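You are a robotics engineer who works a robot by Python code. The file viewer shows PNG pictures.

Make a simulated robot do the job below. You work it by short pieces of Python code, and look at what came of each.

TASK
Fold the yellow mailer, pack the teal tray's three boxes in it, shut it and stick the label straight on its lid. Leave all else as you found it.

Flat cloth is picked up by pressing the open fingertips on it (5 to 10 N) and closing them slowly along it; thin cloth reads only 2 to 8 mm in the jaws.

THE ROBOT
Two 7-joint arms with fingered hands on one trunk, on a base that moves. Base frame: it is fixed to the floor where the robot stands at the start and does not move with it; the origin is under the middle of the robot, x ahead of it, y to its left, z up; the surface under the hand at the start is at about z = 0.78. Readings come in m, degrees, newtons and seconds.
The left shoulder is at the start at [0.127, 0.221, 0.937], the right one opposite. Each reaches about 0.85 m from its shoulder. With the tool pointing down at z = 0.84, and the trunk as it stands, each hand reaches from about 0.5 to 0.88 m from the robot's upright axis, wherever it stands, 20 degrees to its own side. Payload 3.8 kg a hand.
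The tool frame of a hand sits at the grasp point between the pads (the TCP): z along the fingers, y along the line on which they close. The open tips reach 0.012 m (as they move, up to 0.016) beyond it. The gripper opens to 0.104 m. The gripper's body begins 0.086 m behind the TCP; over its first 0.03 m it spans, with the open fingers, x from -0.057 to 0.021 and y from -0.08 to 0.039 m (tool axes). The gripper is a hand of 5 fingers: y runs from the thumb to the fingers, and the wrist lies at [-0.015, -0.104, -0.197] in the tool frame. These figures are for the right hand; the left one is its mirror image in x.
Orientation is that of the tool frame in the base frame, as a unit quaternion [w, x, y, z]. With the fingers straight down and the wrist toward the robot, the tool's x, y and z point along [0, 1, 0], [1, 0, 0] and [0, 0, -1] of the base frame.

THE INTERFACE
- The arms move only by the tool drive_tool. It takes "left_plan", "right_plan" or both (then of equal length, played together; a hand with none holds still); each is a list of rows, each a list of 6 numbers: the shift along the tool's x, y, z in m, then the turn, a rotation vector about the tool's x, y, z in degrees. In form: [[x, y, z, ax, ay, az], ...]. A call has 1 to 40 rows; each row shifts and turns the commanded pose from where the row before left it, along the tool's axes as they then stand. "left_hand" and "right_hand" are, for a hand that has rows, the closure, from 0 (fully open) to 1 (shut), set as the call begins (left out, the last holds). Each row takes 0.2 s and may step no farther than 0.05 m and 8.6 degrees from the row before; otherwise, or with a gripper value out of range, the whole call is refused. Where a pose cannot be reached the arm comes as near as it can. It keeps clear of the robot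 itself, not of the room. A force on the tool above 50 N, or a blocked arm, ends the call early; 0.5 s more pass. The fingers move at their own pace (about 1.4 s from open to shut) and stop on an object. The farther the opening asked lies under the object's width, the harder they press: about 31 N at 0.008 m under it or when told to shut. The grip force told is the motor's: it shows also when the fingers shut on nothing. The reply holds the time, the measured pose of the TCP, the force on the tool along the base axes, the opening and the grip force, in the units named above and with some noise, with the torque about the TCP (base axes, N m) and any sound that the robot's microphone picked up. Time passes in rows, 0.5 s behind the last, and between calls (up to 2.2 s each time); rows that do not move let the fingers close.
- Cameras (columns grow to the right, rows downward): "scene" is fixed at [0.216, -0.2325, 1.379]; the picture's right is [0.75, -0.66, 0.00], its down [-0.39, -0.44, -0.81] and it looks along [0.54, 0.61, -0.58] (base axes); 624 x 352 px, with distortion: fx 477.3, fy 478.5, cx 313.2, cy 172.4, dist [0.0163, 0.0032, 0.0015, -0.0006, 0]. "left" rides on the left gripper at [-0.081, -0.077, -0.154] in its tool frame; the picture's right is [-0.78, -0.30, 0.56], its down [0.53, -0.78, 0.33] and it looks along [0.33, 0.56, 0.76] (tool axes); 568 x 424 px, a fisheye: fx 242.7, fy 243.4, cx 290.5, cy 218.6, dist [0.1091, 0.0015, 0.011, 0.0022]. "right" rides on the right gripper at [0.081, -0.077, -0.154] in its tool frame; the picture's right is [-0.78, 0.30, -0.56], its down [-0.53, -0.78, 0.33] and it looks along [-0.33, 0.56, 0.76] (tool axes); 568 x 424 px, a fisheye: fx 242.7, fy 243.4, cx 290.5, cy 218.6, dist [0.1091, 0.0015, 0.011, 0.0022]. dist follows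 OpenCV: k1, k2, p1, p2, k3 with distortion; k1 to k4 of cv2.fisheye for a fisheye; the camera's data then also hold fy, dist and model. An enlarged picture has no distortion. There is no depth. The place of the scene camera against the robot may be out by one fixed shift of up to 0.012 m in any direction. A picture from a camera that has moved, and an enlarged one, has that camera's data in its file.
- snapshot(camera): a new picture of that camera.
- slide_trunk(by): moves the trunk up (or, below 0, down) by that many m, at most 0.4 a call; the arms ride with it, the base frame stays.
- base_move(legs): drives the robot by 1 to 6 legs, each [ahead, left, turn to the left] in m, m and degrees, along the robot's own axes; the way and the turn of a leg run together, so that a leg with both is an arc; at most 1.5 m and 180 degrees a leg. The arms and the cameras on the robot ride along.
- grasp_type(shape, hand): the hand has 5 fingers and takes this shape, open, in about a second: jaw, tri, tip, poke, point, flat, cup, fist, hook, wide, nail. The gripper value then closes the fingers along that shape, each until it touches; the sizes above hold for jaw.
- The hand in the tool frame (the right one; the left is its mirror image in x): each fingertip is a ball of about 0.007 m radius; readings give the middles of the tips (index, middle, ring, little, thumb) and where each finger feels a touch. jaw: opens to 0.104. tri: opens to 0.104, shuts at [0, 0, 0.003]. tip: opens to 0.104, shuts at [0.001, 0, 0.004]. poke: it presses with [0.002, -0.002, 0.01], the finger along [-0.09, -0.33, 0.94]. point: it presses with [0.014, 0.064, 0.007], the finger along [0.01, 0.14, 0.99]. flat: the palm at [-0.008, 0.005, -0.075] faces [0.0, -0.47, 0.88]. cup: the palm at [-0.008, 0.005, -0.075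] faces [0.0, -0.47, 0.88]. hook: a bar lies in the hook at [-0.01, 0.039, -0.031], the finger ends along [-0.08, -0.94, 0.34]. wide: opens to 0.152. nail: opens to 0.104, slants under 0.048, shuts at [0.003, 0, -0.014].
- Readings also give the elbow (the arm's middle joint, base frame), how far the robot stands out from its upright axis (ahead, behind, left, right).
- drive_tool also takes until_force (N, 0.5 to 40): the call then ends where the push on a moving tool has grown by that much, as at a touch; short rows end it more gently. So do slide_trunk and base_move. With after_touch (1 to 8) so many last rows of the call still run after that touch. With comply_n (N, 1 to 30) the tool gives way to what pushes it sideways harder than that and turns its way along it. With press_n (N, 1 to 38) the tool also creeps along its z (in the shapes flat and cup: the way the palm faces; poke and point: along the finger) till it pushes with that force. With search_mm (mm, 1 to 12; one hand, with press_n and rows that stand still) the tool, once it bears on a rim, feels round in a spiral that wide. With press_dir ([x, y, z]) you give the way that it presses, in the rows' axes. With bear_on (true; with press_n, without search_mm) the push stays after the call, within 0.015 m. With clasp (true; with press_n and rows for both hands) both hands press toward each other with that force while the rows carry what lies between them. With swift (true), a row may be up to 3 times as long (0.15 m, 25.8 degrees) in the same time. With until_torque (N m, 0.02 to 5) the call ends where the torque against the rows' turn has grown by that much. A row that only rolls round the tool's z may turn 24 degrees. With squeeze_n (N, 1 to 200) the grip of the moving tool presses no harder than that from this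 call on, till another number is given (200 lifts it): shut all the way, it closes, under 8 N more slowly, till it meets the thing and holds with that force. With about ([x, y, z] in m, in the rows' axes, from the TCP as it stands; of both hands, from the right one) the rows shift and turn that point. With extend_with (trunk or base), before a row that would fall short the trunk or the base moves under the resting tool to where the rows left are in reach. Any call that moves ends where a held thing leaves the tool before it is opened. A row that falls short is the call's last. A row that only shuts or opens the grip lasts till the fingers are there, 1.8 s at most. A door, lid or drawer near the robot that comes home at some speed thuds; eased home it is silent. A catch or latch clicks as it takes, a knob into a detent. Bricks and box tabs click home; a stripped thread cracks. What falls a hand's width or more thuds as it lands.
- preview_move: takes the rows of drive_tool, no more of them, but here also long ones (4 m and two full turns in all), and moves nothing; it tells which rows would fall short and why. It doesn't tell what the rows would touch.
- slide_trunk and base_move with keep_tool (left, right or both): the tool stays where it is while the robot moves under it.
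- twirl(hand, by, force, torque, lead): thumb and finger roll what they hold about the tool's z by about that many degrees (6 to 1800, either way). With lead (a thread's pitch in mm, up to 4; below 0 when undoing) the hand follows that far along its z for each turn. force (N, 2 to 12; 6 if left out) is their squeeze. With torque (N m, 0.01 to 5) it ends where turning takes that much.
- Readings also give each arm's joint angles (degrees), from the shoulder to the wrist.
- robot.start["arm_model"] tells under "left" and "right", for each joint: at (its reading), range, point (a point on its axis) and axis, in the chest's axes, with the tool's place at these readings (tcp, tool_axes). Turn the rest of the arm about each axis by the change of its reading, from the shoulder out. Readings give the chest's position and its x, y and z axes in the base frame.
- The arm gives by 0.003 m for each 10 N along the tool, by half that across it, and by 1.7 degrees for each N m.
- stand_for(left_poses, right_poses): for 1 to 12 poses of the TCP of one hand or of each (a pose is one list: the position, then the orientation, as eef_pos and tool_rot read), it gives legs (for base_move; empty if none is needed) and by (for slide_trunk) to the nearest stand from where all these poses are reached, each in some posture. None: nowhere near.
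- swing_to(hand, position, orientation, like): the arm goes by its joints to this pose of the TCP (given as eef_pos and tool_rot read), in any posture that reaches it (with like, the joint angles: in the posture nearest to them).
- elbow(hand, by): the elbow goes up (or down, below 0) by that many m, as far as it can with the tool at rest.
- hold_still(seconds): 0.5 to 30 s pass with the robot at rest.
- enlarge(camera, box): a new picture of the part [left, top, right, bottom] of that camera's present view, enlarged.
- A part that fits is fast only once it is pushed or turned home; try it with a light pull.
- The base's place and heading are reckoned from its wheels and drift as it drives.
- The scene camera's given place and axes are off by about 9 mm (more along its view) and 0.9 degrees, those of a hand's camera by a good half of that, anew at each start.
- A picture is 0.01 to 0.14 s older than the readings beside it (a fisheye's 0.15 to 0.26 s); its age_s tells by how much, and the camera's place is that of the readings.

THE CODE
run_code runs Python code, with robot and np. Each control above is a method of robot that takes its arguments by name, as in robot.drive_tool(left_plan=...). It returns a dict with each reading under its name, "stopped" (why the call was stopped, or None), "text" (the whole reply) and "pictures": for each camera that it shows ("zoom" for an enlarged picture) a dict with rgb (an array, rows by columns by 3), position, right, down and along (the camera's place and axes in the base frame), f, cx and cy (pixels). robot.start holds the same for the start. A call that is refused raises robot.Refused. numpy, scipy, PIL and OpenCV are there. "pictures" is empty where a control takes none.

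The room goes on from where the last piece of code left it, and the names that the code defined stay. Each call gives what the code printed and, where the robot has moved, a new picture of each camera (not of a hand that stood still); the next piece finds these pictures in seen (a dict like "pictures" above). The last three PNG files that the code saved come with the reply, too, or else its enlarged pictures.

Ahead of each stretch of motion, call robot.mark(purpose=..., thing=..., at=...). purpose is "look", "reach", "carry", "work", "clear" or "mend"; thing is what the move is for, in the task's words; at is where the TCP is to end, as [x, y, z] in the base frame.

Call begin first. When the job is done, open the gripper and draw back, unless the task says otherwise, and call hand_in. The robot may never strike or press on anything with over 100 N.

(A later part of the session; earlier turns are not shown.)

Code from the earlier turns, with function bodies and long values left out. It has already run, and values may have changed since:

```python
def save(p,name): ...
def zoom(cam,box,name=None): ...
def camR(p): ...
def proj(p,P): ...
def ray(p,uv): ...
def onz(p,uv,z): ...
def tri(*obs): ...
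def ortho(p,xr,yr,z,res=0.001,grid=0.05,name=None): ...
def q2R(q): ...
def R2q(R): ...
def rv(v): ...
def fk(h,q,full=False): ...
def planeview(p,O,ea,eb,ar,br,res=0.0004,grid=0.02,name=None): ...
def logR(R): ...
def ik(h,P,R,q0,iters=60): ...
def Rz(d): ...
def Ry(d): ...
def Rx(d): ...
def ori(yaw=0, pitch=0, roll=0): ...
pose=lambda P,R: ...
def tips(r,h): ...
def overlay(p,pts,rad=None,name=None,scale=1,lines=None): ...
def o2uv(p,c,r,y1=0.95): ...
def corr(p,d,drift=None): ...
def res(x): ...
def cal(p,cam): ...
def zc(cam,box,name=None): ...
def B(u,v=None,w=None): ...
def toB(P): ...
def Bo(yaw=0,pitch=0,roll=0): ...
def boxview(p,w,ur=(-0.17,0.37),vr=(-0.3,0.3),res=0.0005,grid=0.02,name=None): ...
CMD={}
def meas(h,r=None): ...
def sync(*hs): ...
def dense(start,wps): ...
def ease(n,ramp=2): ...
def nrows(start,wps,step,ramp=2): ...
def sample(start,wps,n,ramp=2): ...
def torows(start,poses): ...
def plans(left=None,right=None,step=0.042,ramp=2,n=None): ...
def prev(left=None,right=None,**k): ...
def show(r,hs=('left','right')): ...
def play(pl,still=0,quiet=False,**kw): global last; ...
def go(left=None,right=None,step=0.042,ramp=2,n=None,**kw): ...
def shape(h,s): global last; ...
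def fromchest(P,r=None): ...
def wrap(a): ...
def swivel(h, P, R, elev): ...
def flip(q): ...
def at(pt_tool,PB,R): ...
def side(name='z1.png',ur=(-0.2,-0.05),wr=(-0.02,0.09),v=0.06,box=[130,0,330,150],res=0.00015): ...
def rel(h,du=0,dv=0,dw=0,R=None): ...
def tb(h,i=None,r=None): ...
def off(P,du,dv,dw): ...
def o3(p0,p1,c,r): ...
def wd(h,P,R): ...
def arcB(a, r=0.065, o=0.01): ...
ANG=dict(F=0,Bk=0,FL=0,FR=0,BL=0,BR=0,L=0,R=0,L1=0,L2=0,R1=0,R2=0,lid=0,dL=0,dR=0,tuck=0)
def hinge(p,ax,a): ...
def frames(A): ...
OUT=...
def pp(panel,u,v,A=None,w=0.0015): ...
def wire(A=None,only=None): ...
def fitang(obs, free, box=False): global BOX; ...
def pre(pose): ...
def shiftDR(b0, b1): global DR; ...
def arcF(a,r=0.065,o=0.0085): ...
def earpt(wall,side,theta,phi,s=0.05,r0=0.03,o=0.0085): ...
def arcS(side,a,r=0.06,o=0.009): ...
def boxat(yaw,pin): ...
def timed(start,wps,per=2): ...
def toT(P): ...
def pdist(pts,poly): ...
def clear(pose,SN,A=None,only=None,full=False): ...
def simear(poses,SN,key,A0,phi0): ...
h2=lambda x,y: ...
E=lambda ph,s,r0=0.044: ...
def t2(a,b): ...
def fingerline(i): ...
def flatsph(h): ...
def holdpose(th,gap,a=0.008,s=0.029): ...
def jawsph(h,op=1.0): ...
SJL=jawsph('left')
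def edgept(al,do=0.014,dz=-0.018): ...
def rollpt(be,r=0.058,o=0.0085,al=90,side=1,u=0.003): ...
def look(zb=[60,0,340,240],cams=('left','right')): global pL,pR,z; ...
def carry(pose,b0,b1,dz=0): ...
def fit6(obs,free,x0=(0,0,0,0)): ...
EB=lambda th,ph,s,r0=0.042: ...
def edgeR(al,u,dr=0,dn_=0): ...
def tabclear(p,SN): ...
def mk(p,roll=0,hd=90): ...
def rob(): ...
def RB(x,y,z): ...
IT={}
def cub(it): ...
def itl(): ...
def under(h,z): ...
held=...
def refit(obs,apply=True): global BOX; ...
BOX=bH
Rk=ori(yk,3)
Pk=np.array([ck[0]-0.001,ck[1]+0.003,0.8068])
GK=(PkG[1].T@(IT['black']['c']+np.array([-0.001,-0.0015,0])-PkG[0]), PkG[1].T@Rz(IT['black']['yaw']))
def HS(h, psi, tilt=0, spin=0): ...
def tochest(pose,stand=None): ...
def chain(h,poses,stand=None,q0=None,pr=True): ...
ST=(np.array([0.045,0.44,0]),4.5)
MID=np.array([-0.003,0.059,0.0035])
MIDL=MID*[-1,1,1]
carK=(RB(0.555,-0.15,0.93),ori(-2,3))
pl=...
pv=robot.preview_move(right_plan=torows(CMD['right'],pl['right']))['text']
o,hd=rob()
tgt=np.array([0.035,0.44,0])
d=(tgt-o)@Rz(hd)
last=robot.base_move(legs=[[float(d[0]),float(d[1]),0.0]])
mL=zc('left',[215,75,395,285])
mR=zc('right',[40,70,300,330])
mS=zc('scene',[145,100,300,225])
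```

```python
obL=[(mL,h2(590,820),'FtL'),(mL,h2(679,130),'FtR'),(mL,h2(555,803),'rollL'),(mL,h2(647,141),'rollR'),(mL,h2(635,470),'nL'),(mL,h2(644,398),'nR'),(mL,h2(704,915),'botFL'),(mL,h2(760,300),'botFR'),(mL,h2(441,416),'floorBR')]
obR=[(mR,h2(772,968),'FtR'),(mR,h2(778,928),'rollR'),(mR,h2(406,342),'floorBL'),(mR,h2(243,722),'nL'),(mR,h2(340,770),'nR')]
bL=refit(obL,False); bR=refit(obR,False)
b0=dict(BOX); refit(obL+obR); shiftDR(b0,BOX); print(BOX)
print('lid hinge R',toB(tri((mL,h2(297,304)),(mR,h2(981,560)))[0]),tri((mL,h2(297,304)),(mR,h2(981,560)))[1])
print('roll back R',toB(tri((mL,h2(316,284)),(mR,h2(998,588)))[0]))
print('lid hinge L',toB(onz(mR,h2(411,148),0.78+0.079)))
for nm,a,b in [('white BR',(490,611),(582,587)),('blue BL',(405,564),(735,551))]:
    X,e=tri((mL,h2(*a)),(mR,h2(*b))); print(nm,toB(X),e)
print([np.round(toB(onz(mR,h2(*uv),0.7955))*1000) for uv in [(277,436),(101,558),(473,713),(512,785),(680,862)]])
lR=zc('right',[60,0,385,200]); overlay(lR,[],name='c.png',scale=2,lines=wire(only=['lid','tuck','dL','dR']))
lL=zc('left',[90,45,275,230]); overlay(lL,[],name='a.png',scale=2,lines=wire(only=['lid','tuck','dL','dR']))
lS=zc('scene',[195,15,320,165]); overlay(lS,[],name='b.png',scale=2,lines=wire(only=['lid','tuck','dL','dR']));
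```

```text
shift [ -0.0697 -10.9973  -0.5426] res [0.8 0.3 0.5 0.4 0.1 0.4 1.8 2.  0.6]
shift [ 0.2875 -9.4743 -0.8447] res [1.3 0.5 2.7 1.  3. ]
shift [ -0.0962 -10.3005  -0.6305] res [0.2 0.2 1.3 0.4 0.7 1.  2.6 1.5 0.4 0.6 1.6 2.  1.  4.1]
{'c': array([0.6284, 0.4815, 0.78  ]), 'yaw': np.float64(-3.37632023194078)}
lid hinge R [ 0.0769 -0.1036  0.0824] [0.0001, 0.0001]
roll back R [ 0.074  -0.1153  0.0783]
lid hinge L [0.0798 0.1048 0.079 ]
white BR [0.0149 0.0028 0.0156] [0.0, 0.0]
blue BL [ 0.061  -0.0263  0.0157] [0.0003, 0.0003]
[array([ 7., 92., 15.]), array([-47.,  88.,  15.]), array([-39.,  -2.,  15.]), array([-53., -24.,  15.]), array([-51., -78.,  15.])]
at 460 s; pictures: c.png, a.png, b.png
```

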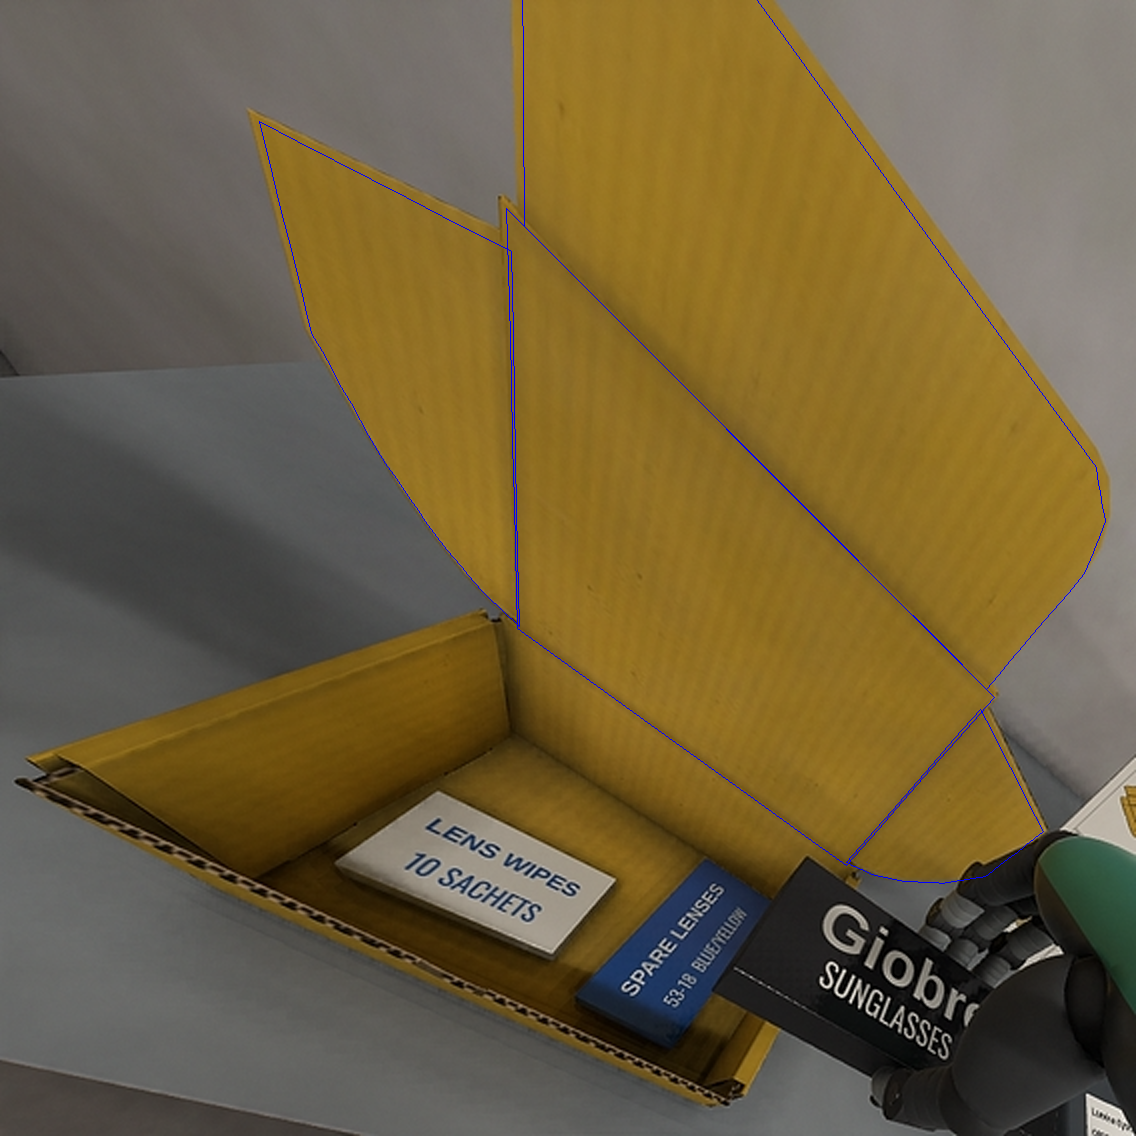

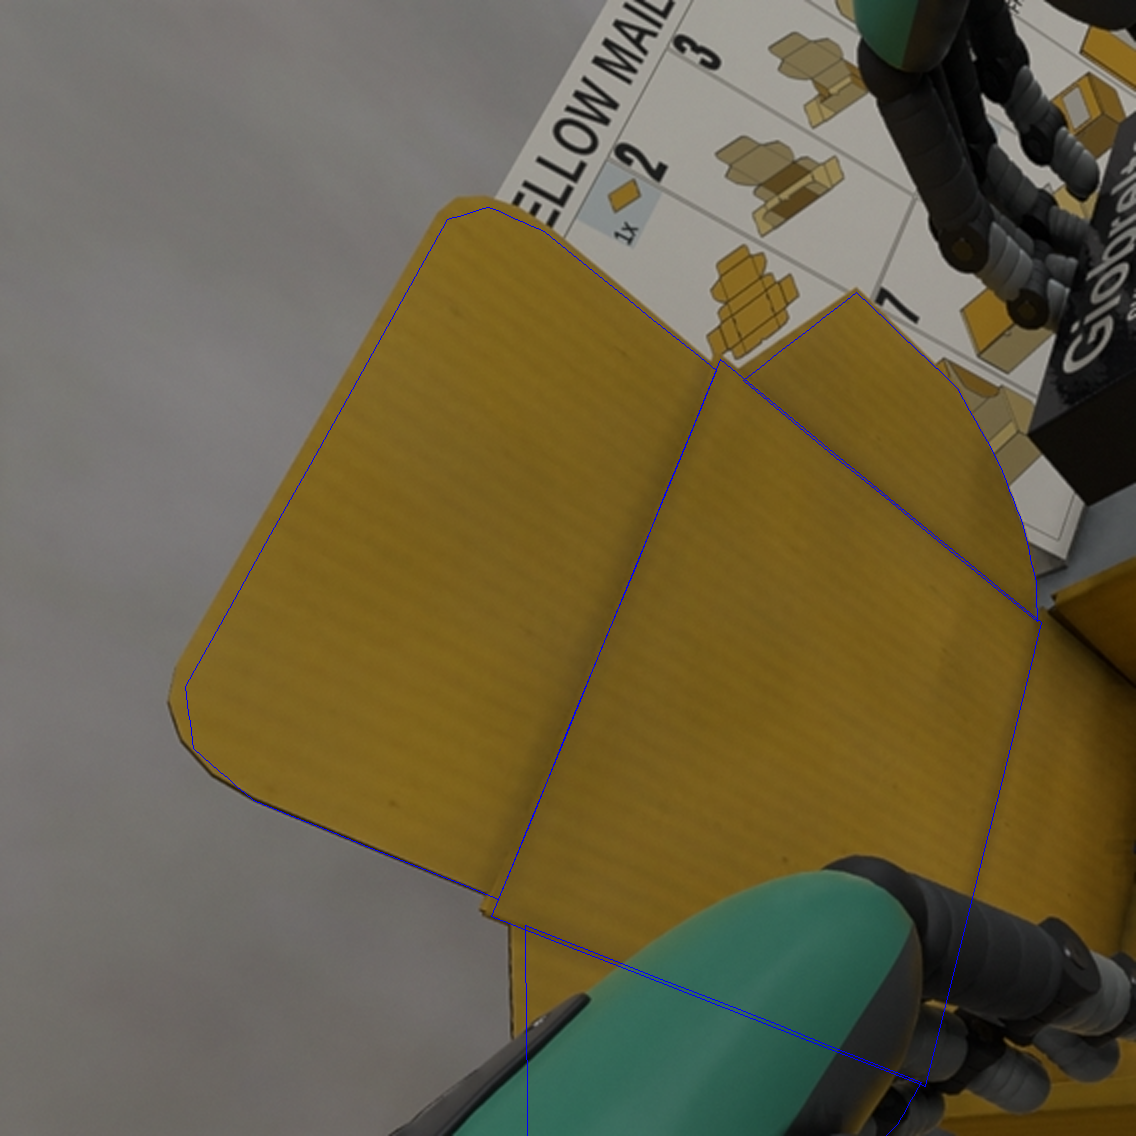

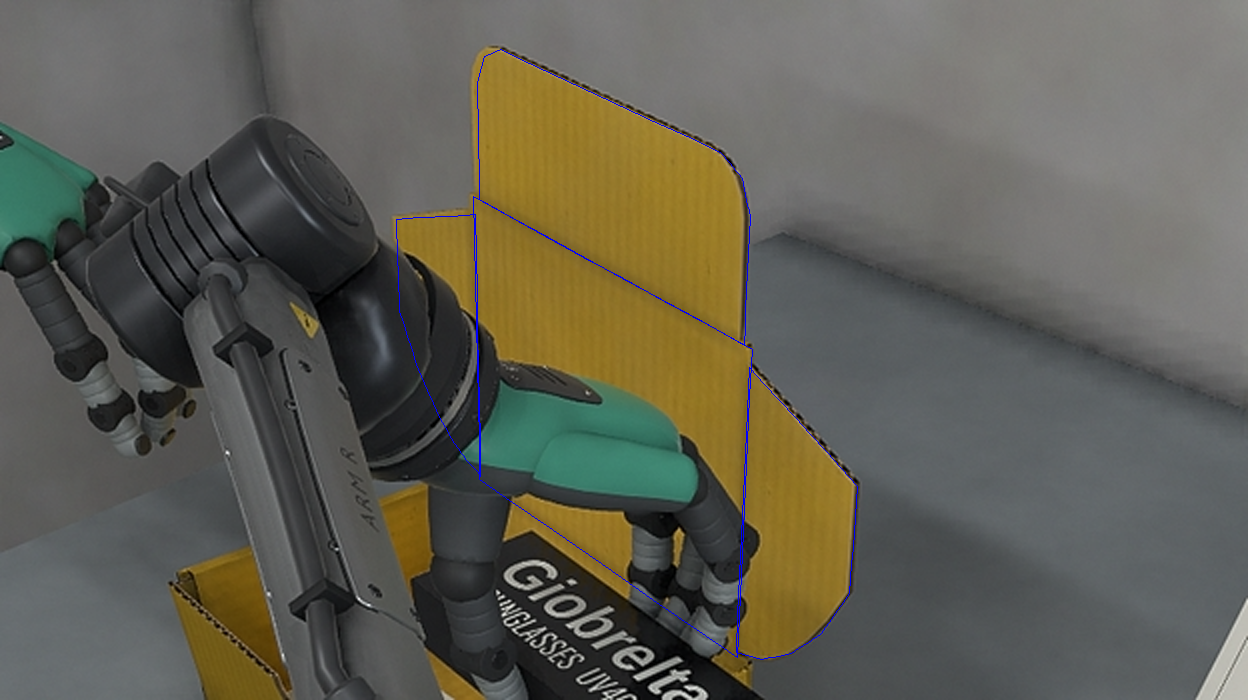

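```python
def toflat(X,pan='lid'):
    T=frames(ANG)[pan]; return np.round(T[:3,:3].T@(toB(X)-T[:3,3])*1000,1)
for nm,ob in {'tabL':[(lR,(500,195)),(lL,(480,912)),(lS,(472,195))],'tabR':[(lR,(997,688)),(lL,(717,354)),(lS,(750,344))],'dRtop':[(lL,(856,288)),(lS,(858,483)),(lR,(1047,830))],
  'dLtop':[(lR,(248,107)),(lS,(394,216))],'dLroot':[(lR,(499,230)),(lL,(510,926)),(lS,(472,208))],'dRroot':[(lR,(988,707)),(lL,(739,369)),(lS,(751,365))]}.items():
    X,e=tri(*[(p,h2(*uv)) for p,uv in ob]); print(nm,toflat(X),e)
def onlid(p,uv,pan='lid',w=0.003):
    T=frames(ANG)[pan]; o,d=ray(p,uv); P0=B((T@[0,0,w,1])[:3]); n=Rz(BOX['yaw'])@T[:3,2]
    return toflat(o+d*((P0-o)@n)/(d@n),pan)
print([onlid(lL,h2(*uv)) for uv in [(437,207),(175,668),(565,238),(255,800),(610,620),(1040,608)]])
print([onlid(lR,h2(*uv)) for uv in [(775,0),(1095,445),(512,0),(305,325),(375,440),(430,522),(480,590),(510,615),(760,440),(680,735)]])
```

```text
tabL [289.7 102.3   3.9] [0.0005, 0.001, 0.0011]
tabR [ 290.4 -101.2    3.7] [0.0014, 0.001, 0.0005]
dRtop [ 258.4 -170.7    3.3] [0.0008, 0.0001, 0.0007]
dLtop [257.4 172.9   3.7] [0.0002, 0.0002]
dLroot [282.7 103.    3.7] [0.0006, 0.0006, 0.0005]
dRroot [ 282.5 -103.2    3.7] [0.0008, 0.0002, 0.0006]
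[array([361.8, -79.3,   3. ]), array([361.8,  75. ,   3. ]), array([ 335.5, -100.1,    3. ]), array([339.7,  96.8,   3. ]), array([288.7,   4.8,   3. ]), array([ 151.1, -107.9,    3. ])]
[array([361.5,  41.3,   3. ]), array([361.9, -73.8,   3. ]), array([323.2,  99.4,   3. ]), array([210.9, 173.2,   3. ]), array([188.9, 155.9,   3. ]), array([171.2, 138.3,   3. ]), array([155.4, 118.8,   3. ]), array([153.7, 105.2,   3. ]), array([293.2,  18.4,   3. ]), array([155.8,  15.4,   3. ])]
at 460 s; pictures: none, as the robot has not moved
```

```python
LH,TK,DH=0.151,0.290,0.1025
def frames(A):
    T={}; T['base']=np.eye(4)
    T['F']=hinge((-0.0715,0),(0,1,0),A['F']); T['Bk']=hinge((0.0715,0),(0,-1,0),A['Bk'])
    T['lid']=T['Bk']@hinge((LH,0),(0,-1,0),A['lid']); T['tuck']=T['lid']@hinge((TK,0),(0,-1,0),A['tuck'])
    for n,s in (('L',1),('R',-1)):
        T['F'+n]=T['F']@hinge((0,s*0.110),(s,0,0),A['F'+n]); T['B'+n]=T['Bk']@hinge((0,s*0.110),(s,0,0),A['B'+n])
        T['d'+n]=T['lid']@hinge((0,s*DH),(s,0,0),A['d'+n])
        T[n]=hinge((0,s*0.1145),(s,0,0),A[n]); T[n+'1']=T[n]@hinge((0,s*0.194),(s,0,0),A[n+'1']); T[n+'2']=T[n+'1']@hinge((0,s*0.2003),(s,0,0),A[n+'2'])
    return T
OUT['Bk']=[(71.5,-110.7),(151,-110.7),(151,110.7),(71.5,110.7)]
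OUT['lid']=[(151,-102.5),(290,-102.5),(290,102.5),(151,102.5)]
OUT['tuck']=[(290,-99),(340,-99),(355,-93),(362,-78),(362,78),(355,93),(340,99),(290,99)]
fl=[(153,102.5),(156,119),(171,138),(189,156),(211,172),(258,172),(282.7,102.5)]
OUT['dL']=fl; OUT['dR']=[(a,-b) for a,b in fl]
for n,s in (('L',1),('R',-1)):
    OUT[n]=[(-72.5,s*114.5),(-72.5,s*194),(72.5,s*194),(72.5,s*114.5)]
    OUT[n+'1']=[(-69,s*193),(-69,s*201.8),(69,s*201.8),(69,s*193)]
    OUT[n+'2']=[(-69,s*200),(-65.5,s*278),(65.5,s*278),(69,s*200)]
for k in ('FL','FR','BL','BR'): OUT.pop(k,None)
ANG.update(L1=90,L2=90,R1=90,R2=90,Bk=85.3,lid=-1.2,dL=0,dR=0)
print(pp('L2',0,0.24,w=0.003),pp('L1',0,0.197,w=0),pp('lid',0.151,0),pp('lid',0.29,0))
RkP=Bo(0,3); ctr=B(-0.005,0.0,0.0156+0.0285+0.0003)
PkP=ctr-RkP@GK[0]; print(toB(PkP),np.degrees(logR((RkP@GK[1]).T@Rz(BOX['yaw']))))
on=['L1','L2','R1','R2','F','Bk','lid','dL','dR','tuck']
pl=plans(right=[(B(-0.014,-0.04,0.138),RkP),(PkP+[0,0,0.07],RkP),(PkP+[0,0,0.03],RkP),(PkP,RkP)],step=0.034,ramp=3)
for p in pl['right']: print(np.round(toB(p[0]+p[1]@GK[0]),3),clear(p,jawsph('right',0.53),only=on)[:3])
print(clear((PkP,RkP),jawsph('right',0.64),only=on))
print(robot.preview_move(right_plan=torows(CMD['right'],pl['right']))['text'])
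```

```text
[0.     0.1097 0.0413] [0.     0.1115 0.0825] [0.078  0.     0.0807] [0.0923 0.     0.219 ]
[-0.0049  0.0051  0.0404] [-0.1142 -0.2446 -0.1725]
[-0.024 -0.149  0.155] ('dR', 58.5, 'R2.0')
[-0.023 -0.134  0.155] ('dR', 57.7, 'R2.0')
[-0.022 -0.112  0.153] ('R1', 54.8, 'T0.0')
[-0.019 -0.082  0.149] ('dR', 52.9, 'R2.0')
[-0.015 -0.053  0.144] ('lid', 48.8, 'M2.0')
[-0.01  -0.025  0.135] ('lid', 43.2, 'M2.0')
[-0.005 -0.001  0.119] ('lid', 36.4, 'M2.0')
[-0.005 -0.     0.089] ('F', 27.0, 'T0.4')
[-0.005 -0.     0.067] ('F', 20.2, 'T1.0')
[-0.005 -0.     0.052] ('F', 18.4, 'T1.4')
[-0.005 -0.     0.044] ('F', 17.5, 'T1.6')
('F', 13.7, 'T1.0', [-128, 5, 26])
every row is in reach
right fingertips at the last pose, as now bent (base frame): [[0.653, 0.493, 0.818], [0.652, 0.476, 0.819], [0.652, 0.459, 0.823], [0.645, 0.445, 0.834], [0.588, 0.491, 0.816]]
at 460 s; pictures: scene
```

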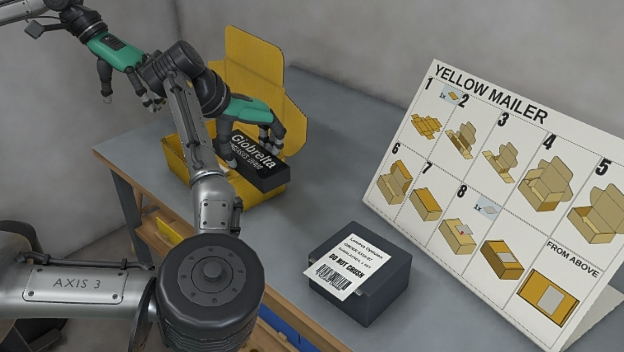

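```python
midL=(B(-0.03,0.175,0.30),Bo(-28,4))
n=len(pl['right']); pl['left']=sample(CMD['left'],[(B(-0.085,0.185,0.21),Bo(-50,2)),midL],n,2)
pv=robot.preview_move(left_plan=torows(CMD['left'],pl['left']),right_plan=torows(CMD['right'],pl['right']))['text']; print(pv[:200])
print([clear(p,SJL,only=on)[:2] for p in pl['left']])
if pv.startswith('every'):
    robot.mark(purpose='carry',thing='black box (sunglasses)',at=[float(v) for v in PkP])
    r=play(pl)
    qR=zc('right',[100,90,400,400]); overlay(qR,[],name='c.png',scale=2)
    qL=zc('left',[230,130,430,330]); overlay(qL,[],name='a.png',scale=2)
```

```text
every row is in reach
left fingertips at the last pose, as now bent (base frame): [[0.653, 0.624, 1.08], [0.662, 0.639, 1.08], [0.671, 0.653, 1.084], [0.675, 0.668, 1.101], [0.56, 0.688, 1.074]]
right
[('L1', 64.6), ('L1', 78.4), ('L1', 99.2), ('dL', 104.5), ('dL', 103.4), ('dL', 101.7), ('dL', 102.7), ('tuck', 99.2), ('tuck', 93.9), ('tuck', 88.8), ('tuck', 86.1)]
t 462.4 stopped: None
  > right_touch: [[0.0062, 0.0252, 0.0046], [-0.01, 0.0242, 0.0044], [-0.0266, 0.0234, -0.0001], -, [0.0004, -0.0317, 0.0027]]
  > left joints allow a turn about the tool's z of: [80.0, -150.0]
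  > right joints allow a turn about the tool's z of: [90.0, -140.0]
  right B [-0.0043  0.0058  0.041 ] F(B) [ 0.5  0.1 -0.1] w 0.047 g 14.2 q [80.8, 20.1, -76.1, 92.8, 31.1, -86.9, 75.5] err [0.6 0.7 0.6] 0.2
  left B [-0.0307  0.1752  0.3006] F(B) [-0.3  0.4  0.2] w 0.0976 g 0.0 q [104.8, 49.4, -61.8, 91.8, 87.6, -79.0, 6.6] err [-0.7  0.2  0.6] 0.1
at 462 s; pictures: scene, right, left, c.png, a.png
```

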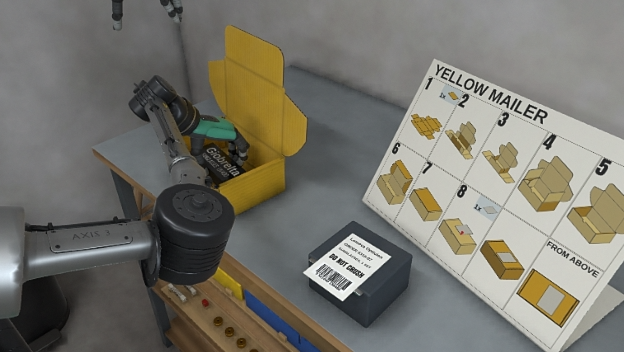

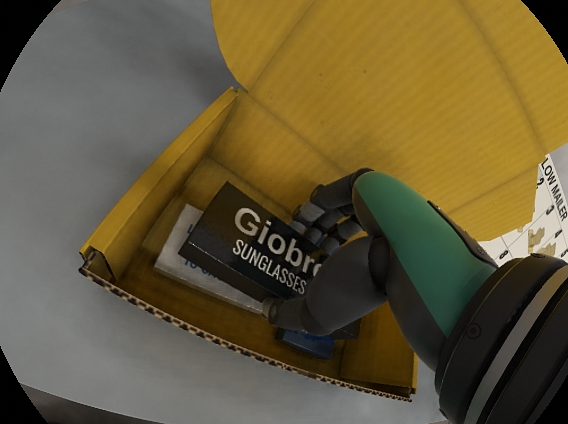

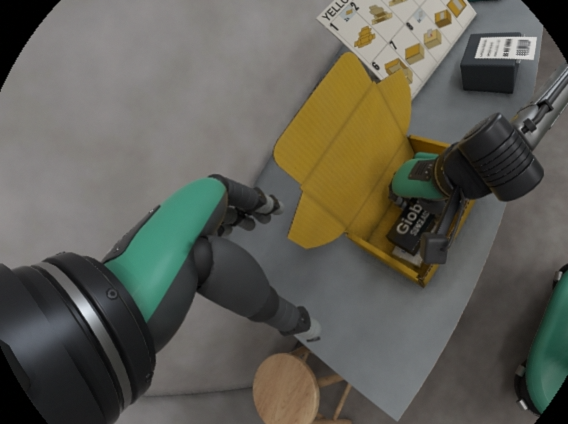

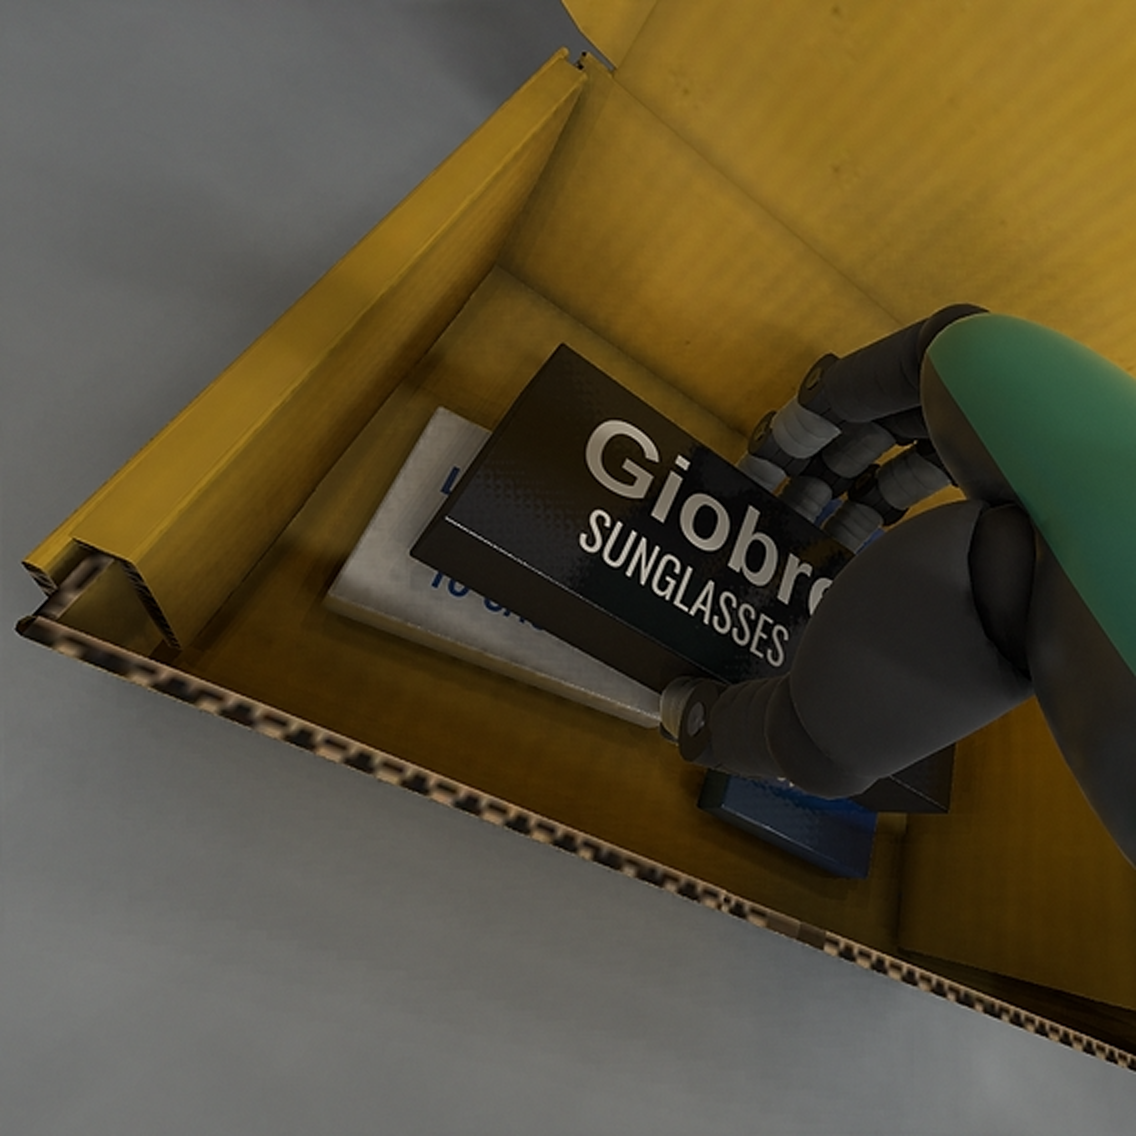

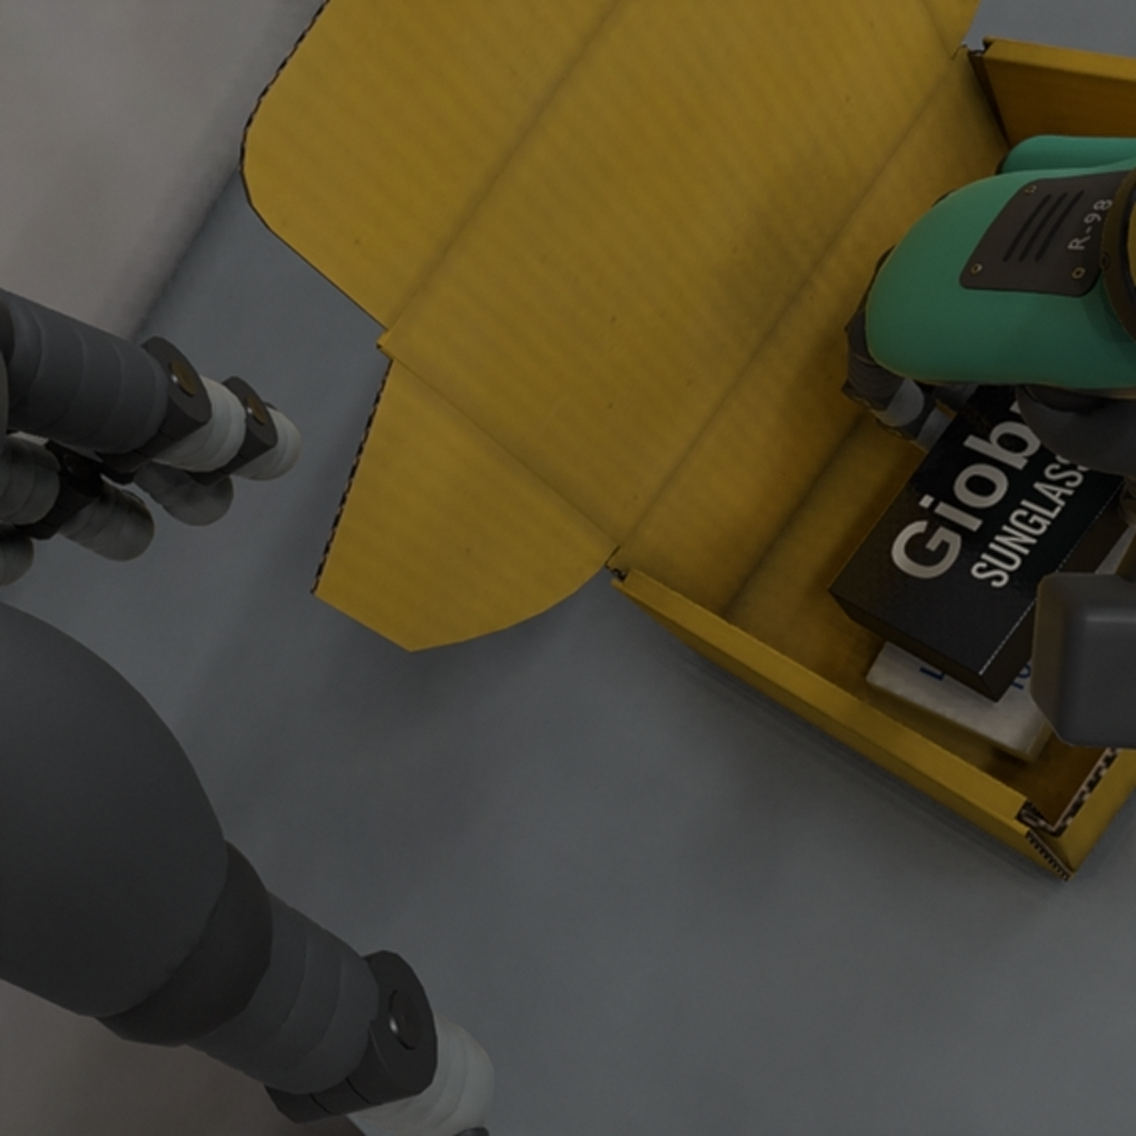

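```python
def lidpt(s,v,n=0,A=None):
    # point s up the lid from its hinge, n behind the middle plane of the card (box frame)
    return pp('lid',LH+s,v,A,w=0.0015-n)
def flaptip(h,th,r,s,A=None,off=0.0085):
    A=dict(A or ANG); k='dR' if h=='right' else 'dL'; A[k]=th; sg=-1 if h=='right' else 1
    return pp(k,LH+s,sg*(DH+r),A,w=0.0015-off)
def tipc(h,op):
    m=np.array([-0.0025,0.007+0.052*op,0.0037]); return m*([-1,1,1] if h=='left' else 1)
def sweep(h,op,ths,s=0.088,tilt=15):
    out=[]
    for th in ths:
        r=np.interp(th,[-15,10,90,165],[0.068,0.064,0.056,0.050]); psi=np.interp(th,[0,60,165],[60,50,38])
        out.append(at(tipc(h,op),flaptip(h,th,r,s),HS(h,psi,tilt)))
    return out
def simflap(h,poses,SN,key,ph=0,A0=None):
    A=dict(A0 or ANG)
    for p in poses:
        A[key]=ph
        while clear(p,SN,A,only=[key])[1]<-0.5 and ph<178: ph+=1; A[key]=ph
        print(np.round(toB(p[0]),3),'wd',wd(h,*p),'phi',ph,clear(p,SN,A,only=[key])[1:],'other',clear(p,SN,A,only=[k for k in on if k!=key])[:3])
OP=0.75; SR75=jawsph('right',OP)
sw=sweep('right',OP,[-12,0,15,30,45,60,75,90,105,120,135,150,163])
simflap('right',sw,SR75,'dR')
R0s=HS('right',60,15); tc=tipc('right',OP)
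wpsR=[(PkP+[0,0,0.04],RkP),(B(-0.012,0.0,0.118),RkP),at(tc,(0.015,-0.10,0.155),Bo(0,8,-25)),at(tc,(0.05,-0.192,0.167),HS('right',58,35)),at(tc,(0.092,-0.198,0.168),R0s),sw[0]]
aR=[(PkP-[0,0,0.001],RkP)]*2; aR+=sample(aR[-1],wpsR,nrows(aR[-1],wpsR,0.042),2)
RLp=Bo(0,-5); PLp=B(lidpt(0.139,-0.042))
wpsL=[(B(0.075,0.16,0.275),Bo(-6,0)),(B(0.094,0.06,0.245),RLp),(PLp,RLp)]
nL=nrows(CMD['left'],wpsL,0.03); aL=[CMD['left']]*(len(aR)-nL)+sample(CMD['left'],wpsL,nL,2)
def body(h,p,SN):
    s=1 if h=='right' else -1
    ex=np.array([[s*0.081,-0.077,-0.154,0.03],[-s*0.015,-0.104,-0.197,0.055],[-s*0.015,-0.06,-0.145,0.04]])
    S=np.vstack([SN[0],ex]); return p[0]+S[:,:3]@p[1].T,S[:,3]
def gap(l,r_,SL_,SR_):
    a,ra=body('left',l,SL_); b,rb=body('right',r_,SR_); return round(float((np.linalg.norm(a[:,None]-b[None],axis=2)-ra[:,None]-rb[None]).min()),3)
SL6=jawsph('left',0.6)
for l,r_ in zip(aL,aR): print(np.round(toB(l[0]),3),clear(l,SL6,only=on)[:3],np.round(toB(r_[0]),3),clear(r_,SR75,only=on)[:3],gap(l,r_,SL6,SR75))
print([gap((PLp,RLp),p,jawsph('left',0.02),SR75) for p in sw])
print(robot.preview_move(left_plan=torows(CMD['left'],aL+[aL[-1]]*12),right_plan=torows(CMD['right'],aR+sw[1:]))['text'])
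```

```text
[ 0.068 -0.146  0.169] wd 0.388 phi 0 (12.2, 'I0.7', [250, -177, -19]) other ('lid', 52.0, 'T0.0')
[ 0.054 -0.148  0.171] wd 0.375 phi 1 (0.0, 'I0.3', [249, -173, -7]) other ('lid', 57.6, 'I0.0')
[ 0.039 -0.144  0.172] wd 0.355 phi 15 (-0.4, 'I0.0', [247, -165, -7]) other ('lid', 55.6, 'I0.0')
[ 0.024 -0.136  0.174] wd 0.339 phi 31 (0.4, 'I0.0', [247, -163, -7]) other ('lid', 53.9, 'I0.0')
[ 0.012 -0.126  0.175] wd 0.327 phi 46 (0.2, 'I0.0', [247, -162, -7]) other ('lid', 52.2, 'I0.0')
[ 0.003 -0.112  0.176] wd 0.32 phi 61 (0.1, 'I0.0', [247, -161, -7]) other ('lid', 50.6, 'I0.0')
[-0.002 -0.097  0.177] wd 0.32 phi 76 (-0.1, 'I0.0', [247, -159, -7]) other ('lid', 49.2, 'I0.0')
[-0.004 -0.082  0.177] wd 0.325 phi 91 (-0.1, 'I0.0', [247, -158, -7]) other ('lid', 47.8, 'I0.0')
[-0.002 -0.066  0.177] wd 0.334 phi 106 (-0.1, 'I0.0', [247, -157, -7]) other ('lid', 46.4, 'I0.0')
[ 0.003 -0.051  0.177] wd 0.347 phi 121 (-0.1, 'I0.0', [247, -156, -7]) other ('lid', 41.9, 'I0.0')
[ 0.012 -0.039  0.176] wd 0.363 phi 136 (0.0, 'I0.0', [247, -155, -7]) other ('lid', 34.3, 'I0.0')
[ 0.023 -0.029  0.175] wd 0.38 phi 151 (0.2, 'I0.0', [247, -154, -7]) other ('lid', 24.2, 'I0.0')
[ 0.034 -0.023  0.174] wd 0.395 phi 164 (0.3, 'I0.0', [247, -153, -7]) other ('lid', 14.0, 'I0.0')
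[-0.03   0.175  0.3  ] ('tuck', 103.9, 'I1.0') [-0.005  0.005  0.039] ('F', 9.0, 'T1.0') 0.115
[-0.03   0.175  0.3  ] ('tuck', 103.9, 'I1.0') [-0.005  0.005  0.039] ('F', 9.0, 'T1.0') 0.115
[-0.03   0.175  0.3  ] ('tuck', 103.9, 'I1.0') [-0.005  0.005  0.053] ('F', 10.2, 'T1.0') 0.106
[-0.03   0.175  0.3  ] ('tuck', 103.9, 'I1.0') [-0.005  0.005  0.081] ('F', 15.4, 'T0.4') 0.09
[-0.03   0.175  0.3  ] ('tuck', 103.9, 'I1.0') [-0.012 -0.001  0.119] ('F', 31.4, 'T0.0') 0.082
[-0.03   0.175  0.3  ] ('tuck', 103.9, 'I1.0') [-0.02  -0.023  0.134] ('F', 41.6, 'T0.0') 0.09
[-0.03   0.175  0.3  ] ('tuck', 103.9, 'I1.0') [-0.027 -0.058  0.143] ('F', 49.6, 'T0.0') 0.113
[-0.03   0.175  0.3  ] ('tuck', 103.9, 'I1.0') [-0.031 -0.09   0.15 ] ('R1', 53.8, 'T0.0') 0.135
[-0.03   0.175  0.3  ] ('tuck', 103.9, 'I1.0') [-0.031 -0.105  0.153] ('R1', 54.7, 'T0.0') 0.146
[-0.03   0.175  0.3  ] ('tuck', 103.9, 'I1.0') [-0.029 -0.114  0.156] ('R1', 56.5, 'T0.0') 0.157
[-0.03   0.175  0.3  ] ('tuck', 103.9, 'I1.0') [-0.028 -0.123  0.159] ('dR', 56.2, 'I1.0') 0.169
[-0.02   0.175  0.299] ('tuck', 96.0, 'I1.0') [-0.026 -0.13   0.161] ('dR', 54.8, 'I1.0') 0.172
[-0.001  0.176  0.296] ('tuck', 81.4, 'I1.0') [-0.023 -0.137  0.163] ('dR', 53.1, 'I1.0') 0.174
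[0.027 0.174 0.291] ('tuck', 63.1, 'I0.0') [-0.02  -0.142  0.165] ('dR', 51.0, 'I1.0') 0.177
[0.051 0.171 0.285] ('tuck', 51.9, 'I0.0') [-0.016 -0.147  0.167] ('dR', 48.5, 'I1.0') 0.182
[0.069 0.165 0.279] ('tuck', 47.7, 'I0.0') [-0.012 -0.152  0.168] ('dR', 45.6, 'I1.0') 0.189
[0.079 0.152 0.271] ('tuck', 39.8, 'I0.0') [-0.008 -0.156  0.169] ('dR', 42.5, 'I0.3') 0.191
[0.086 0.125 0.262] ('tuck', 24.0, 'I0.0') [-0.003 -0.16   0.17 ] ('dR', 38.3, 'I0.0') 0.185
[0.09  0.097 0.255] ('tuck', 23.8, 'I0.0') [ 0.002 -0.164  0.171] ('dR', 34.4, 'I0.0') 0.179
[0.093 0.07  0.248] ('tuck', 27.7, 'I0.0') [ 0.008 -0.168  0.171] ('dR', 31.3, 'I0.0') 0.173
[0.095 0.042 0.24 ] ('tuck', 23.4, 'P') [ 0.016 -0.172  0.171] ('dR', 26.7, 'I0.0') 0.17
[0.095 0.014 0.233] ('tuck', 17.5, 'P') [ 0.031 -0.176  0.171] ('dR', 19.8, 'I0.0') 0.163
[ 0.095 -0.014  0.226] ('tuck', 11.6, 'P') [ 0.048 -0.178  0.171] ('dR', 17.8, 'I0.0') 0.141
[ 0.093 -0.033  0.221] ('tuck', 7.5, 'P') [ 0.062 -0.159  0.17 ] ('dR', 9.3, 'I0.0') 0.102
[ 0.092 -0.042  0.219] ('tuck', 5.3, 'P') [ 0.068 -0.146  0.169] ('dR', 12.2, 'I0.7') 0.082
[0.092, 0.1, 0.105, 0.108, 0.104, 0.096, 0.087, 0.077, 0.066, 0.055, 0.045, 0.036, 0.03]
every row is in reach
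left fingertips at the last pose, as now bent (base frame): [[0.772, 0.425, 0.99], [0.773, 0.442, 0.99], [0.776, 0.459, 0.994], [0.775, 0.474, 1.011], [0.661, 0.438, 1.002]]
right fingertips at the last pose, as now bent (base frame): [[0.682, 0.438, 0.959], [0.678, 0.436, 0.943], [0.671, 0.431, 0.928], [0.656, 0.426, 0.917], [0.643, 0.49, 0.954]]
at 462 s; pictures: scene
```

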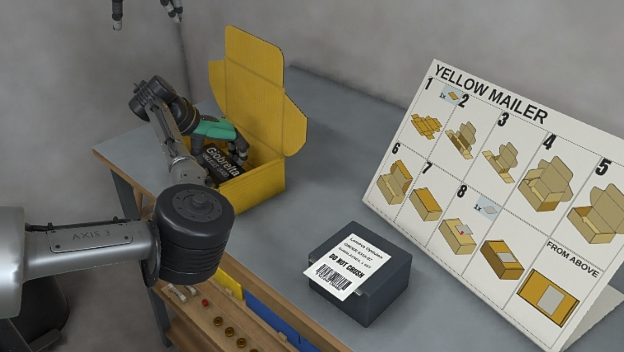

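```python
sw=sweep('right',OP,[-12,0,15,30,45,60,75,90,105,120,135,150,163],s=0.084)
wpsR=[(PkP+[0,0,0.04],RkP),(B(-0.012,0.0,0.118),RkP),at(tc,(0.015,-0.10,0.155),Bo(0,8,-25)),at(tc,(0.052,-0.196,0.164),HS('right',58,33)),at(tc,(0.098,-0.20,0.164),R0s),sw[0]]
aR=[(PkP-[0,0,0.0012],RkP)]*2; aR+=sample(aR[-1],wpsR,nrows(aR[-1],wpsR,0.042)+1,3)
up=Rz(BOX['yaw'])@np.array([np.sin(np.radians(5.9)),0,np.cos(np.radians(5.9))])
wpsL=[(B(0.075,0.16,0.28),Bo(-6,0)),(B(0.095,0.06,0.252),RLp),(PLp+0.010*up,RLp)]
nL=nrows(CMD['left'],wpsL,0.03); aL=[CMD['left']]*(len(aR)-nL)+sample(CMD['left'],wpsL,nL,2)
robot.mark(purpose='reach',thing="mailer's right dust flap and lid",at=[float(v) for v in sw[0][0]])
r=play({'left':aL,'right':aR},left_hand=0.45,right_hand=0.25)
print(r['left_fingertips'],r['right_fingertips']); print(tb('right'),tb('left'))
z=zc('scene',[170,0,350,200]); overlay(z,[],name='b.png',scale=2,lines=wire(only=['lid','tuck','dL','dR']))
qR=zc('right',[130,60,430,360]); overlay(qR,[],name='c.png',scale=2,lines=wire(only=['lid','tuck','dL','dR']))
qL=zc('left',[150,90,450,390]); overlay(qL,[],name='a.png',scale=2,lines=wire(only=['lid','tuck','dL','dR']));
```

```text
t 468.1 stopped: None
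  > left joints allow a turn about the tool's z of: [40.0, -20.0]
  > right joints allow a turn about the tool's z of: [120.0, -350.0]
  left B [ 0.0898 -0.0412  0.2291] F(B) [-0.6 -0.8 -0.5] w 0.0571 g 0.0 q [113.1, -3.6, -80.5, 40.9, 71.1, -77.8, 37.2] err [-3.5  0.8  0.2] 0.2
  right B [ 0.0669 -0.1457  0.1653] F(B) [-1.3  0.4 -0.4] w 0.0793 g 0.1 q [51.9, 59.3, -47.9, 114.4, 8.0, -35.2, 141.4] err [-0.7  0.7 -0.1] 0.6
[[-0.006, 0.0352, 0.0037], [0.0113, 0.036, 0.0038], [0.0272, 0.0373, 0.0002], [0.0431, 0.0376, -0.0116], [0.0002, -0.0353, 0.0029]] [[0.0059, 0.0462, 0.0037], [-0.0108, 0.0463, 0.0039], [-0.0272, 0.0469, 0.0004], [-0.0428, 0.0469, -0.0142], [-0.0004, -0.0473, 0.0035]]
[[ 0.1096 -0.1641  0.1699]
 [ 0.1076 -0.1678  0.1538]
 [ 0.1042 -0.1748  0.1389]
 [ 0.0952 -0.1907  0.1278]
 [ 0.0274 -0.1194  0.164 ]] [[ 0.1245 -0.0473  0.2223]
 [ 0.1254 -0.03    0.2221]
 [ 0.127  -0.0141  0.2256]
 [ 0.1284  0.0018  0.2373]
 [ 0.0544 -0.041   0.2293]]
at 468 s; pictures: scene, right, left, b.png, c.png, a.png
```

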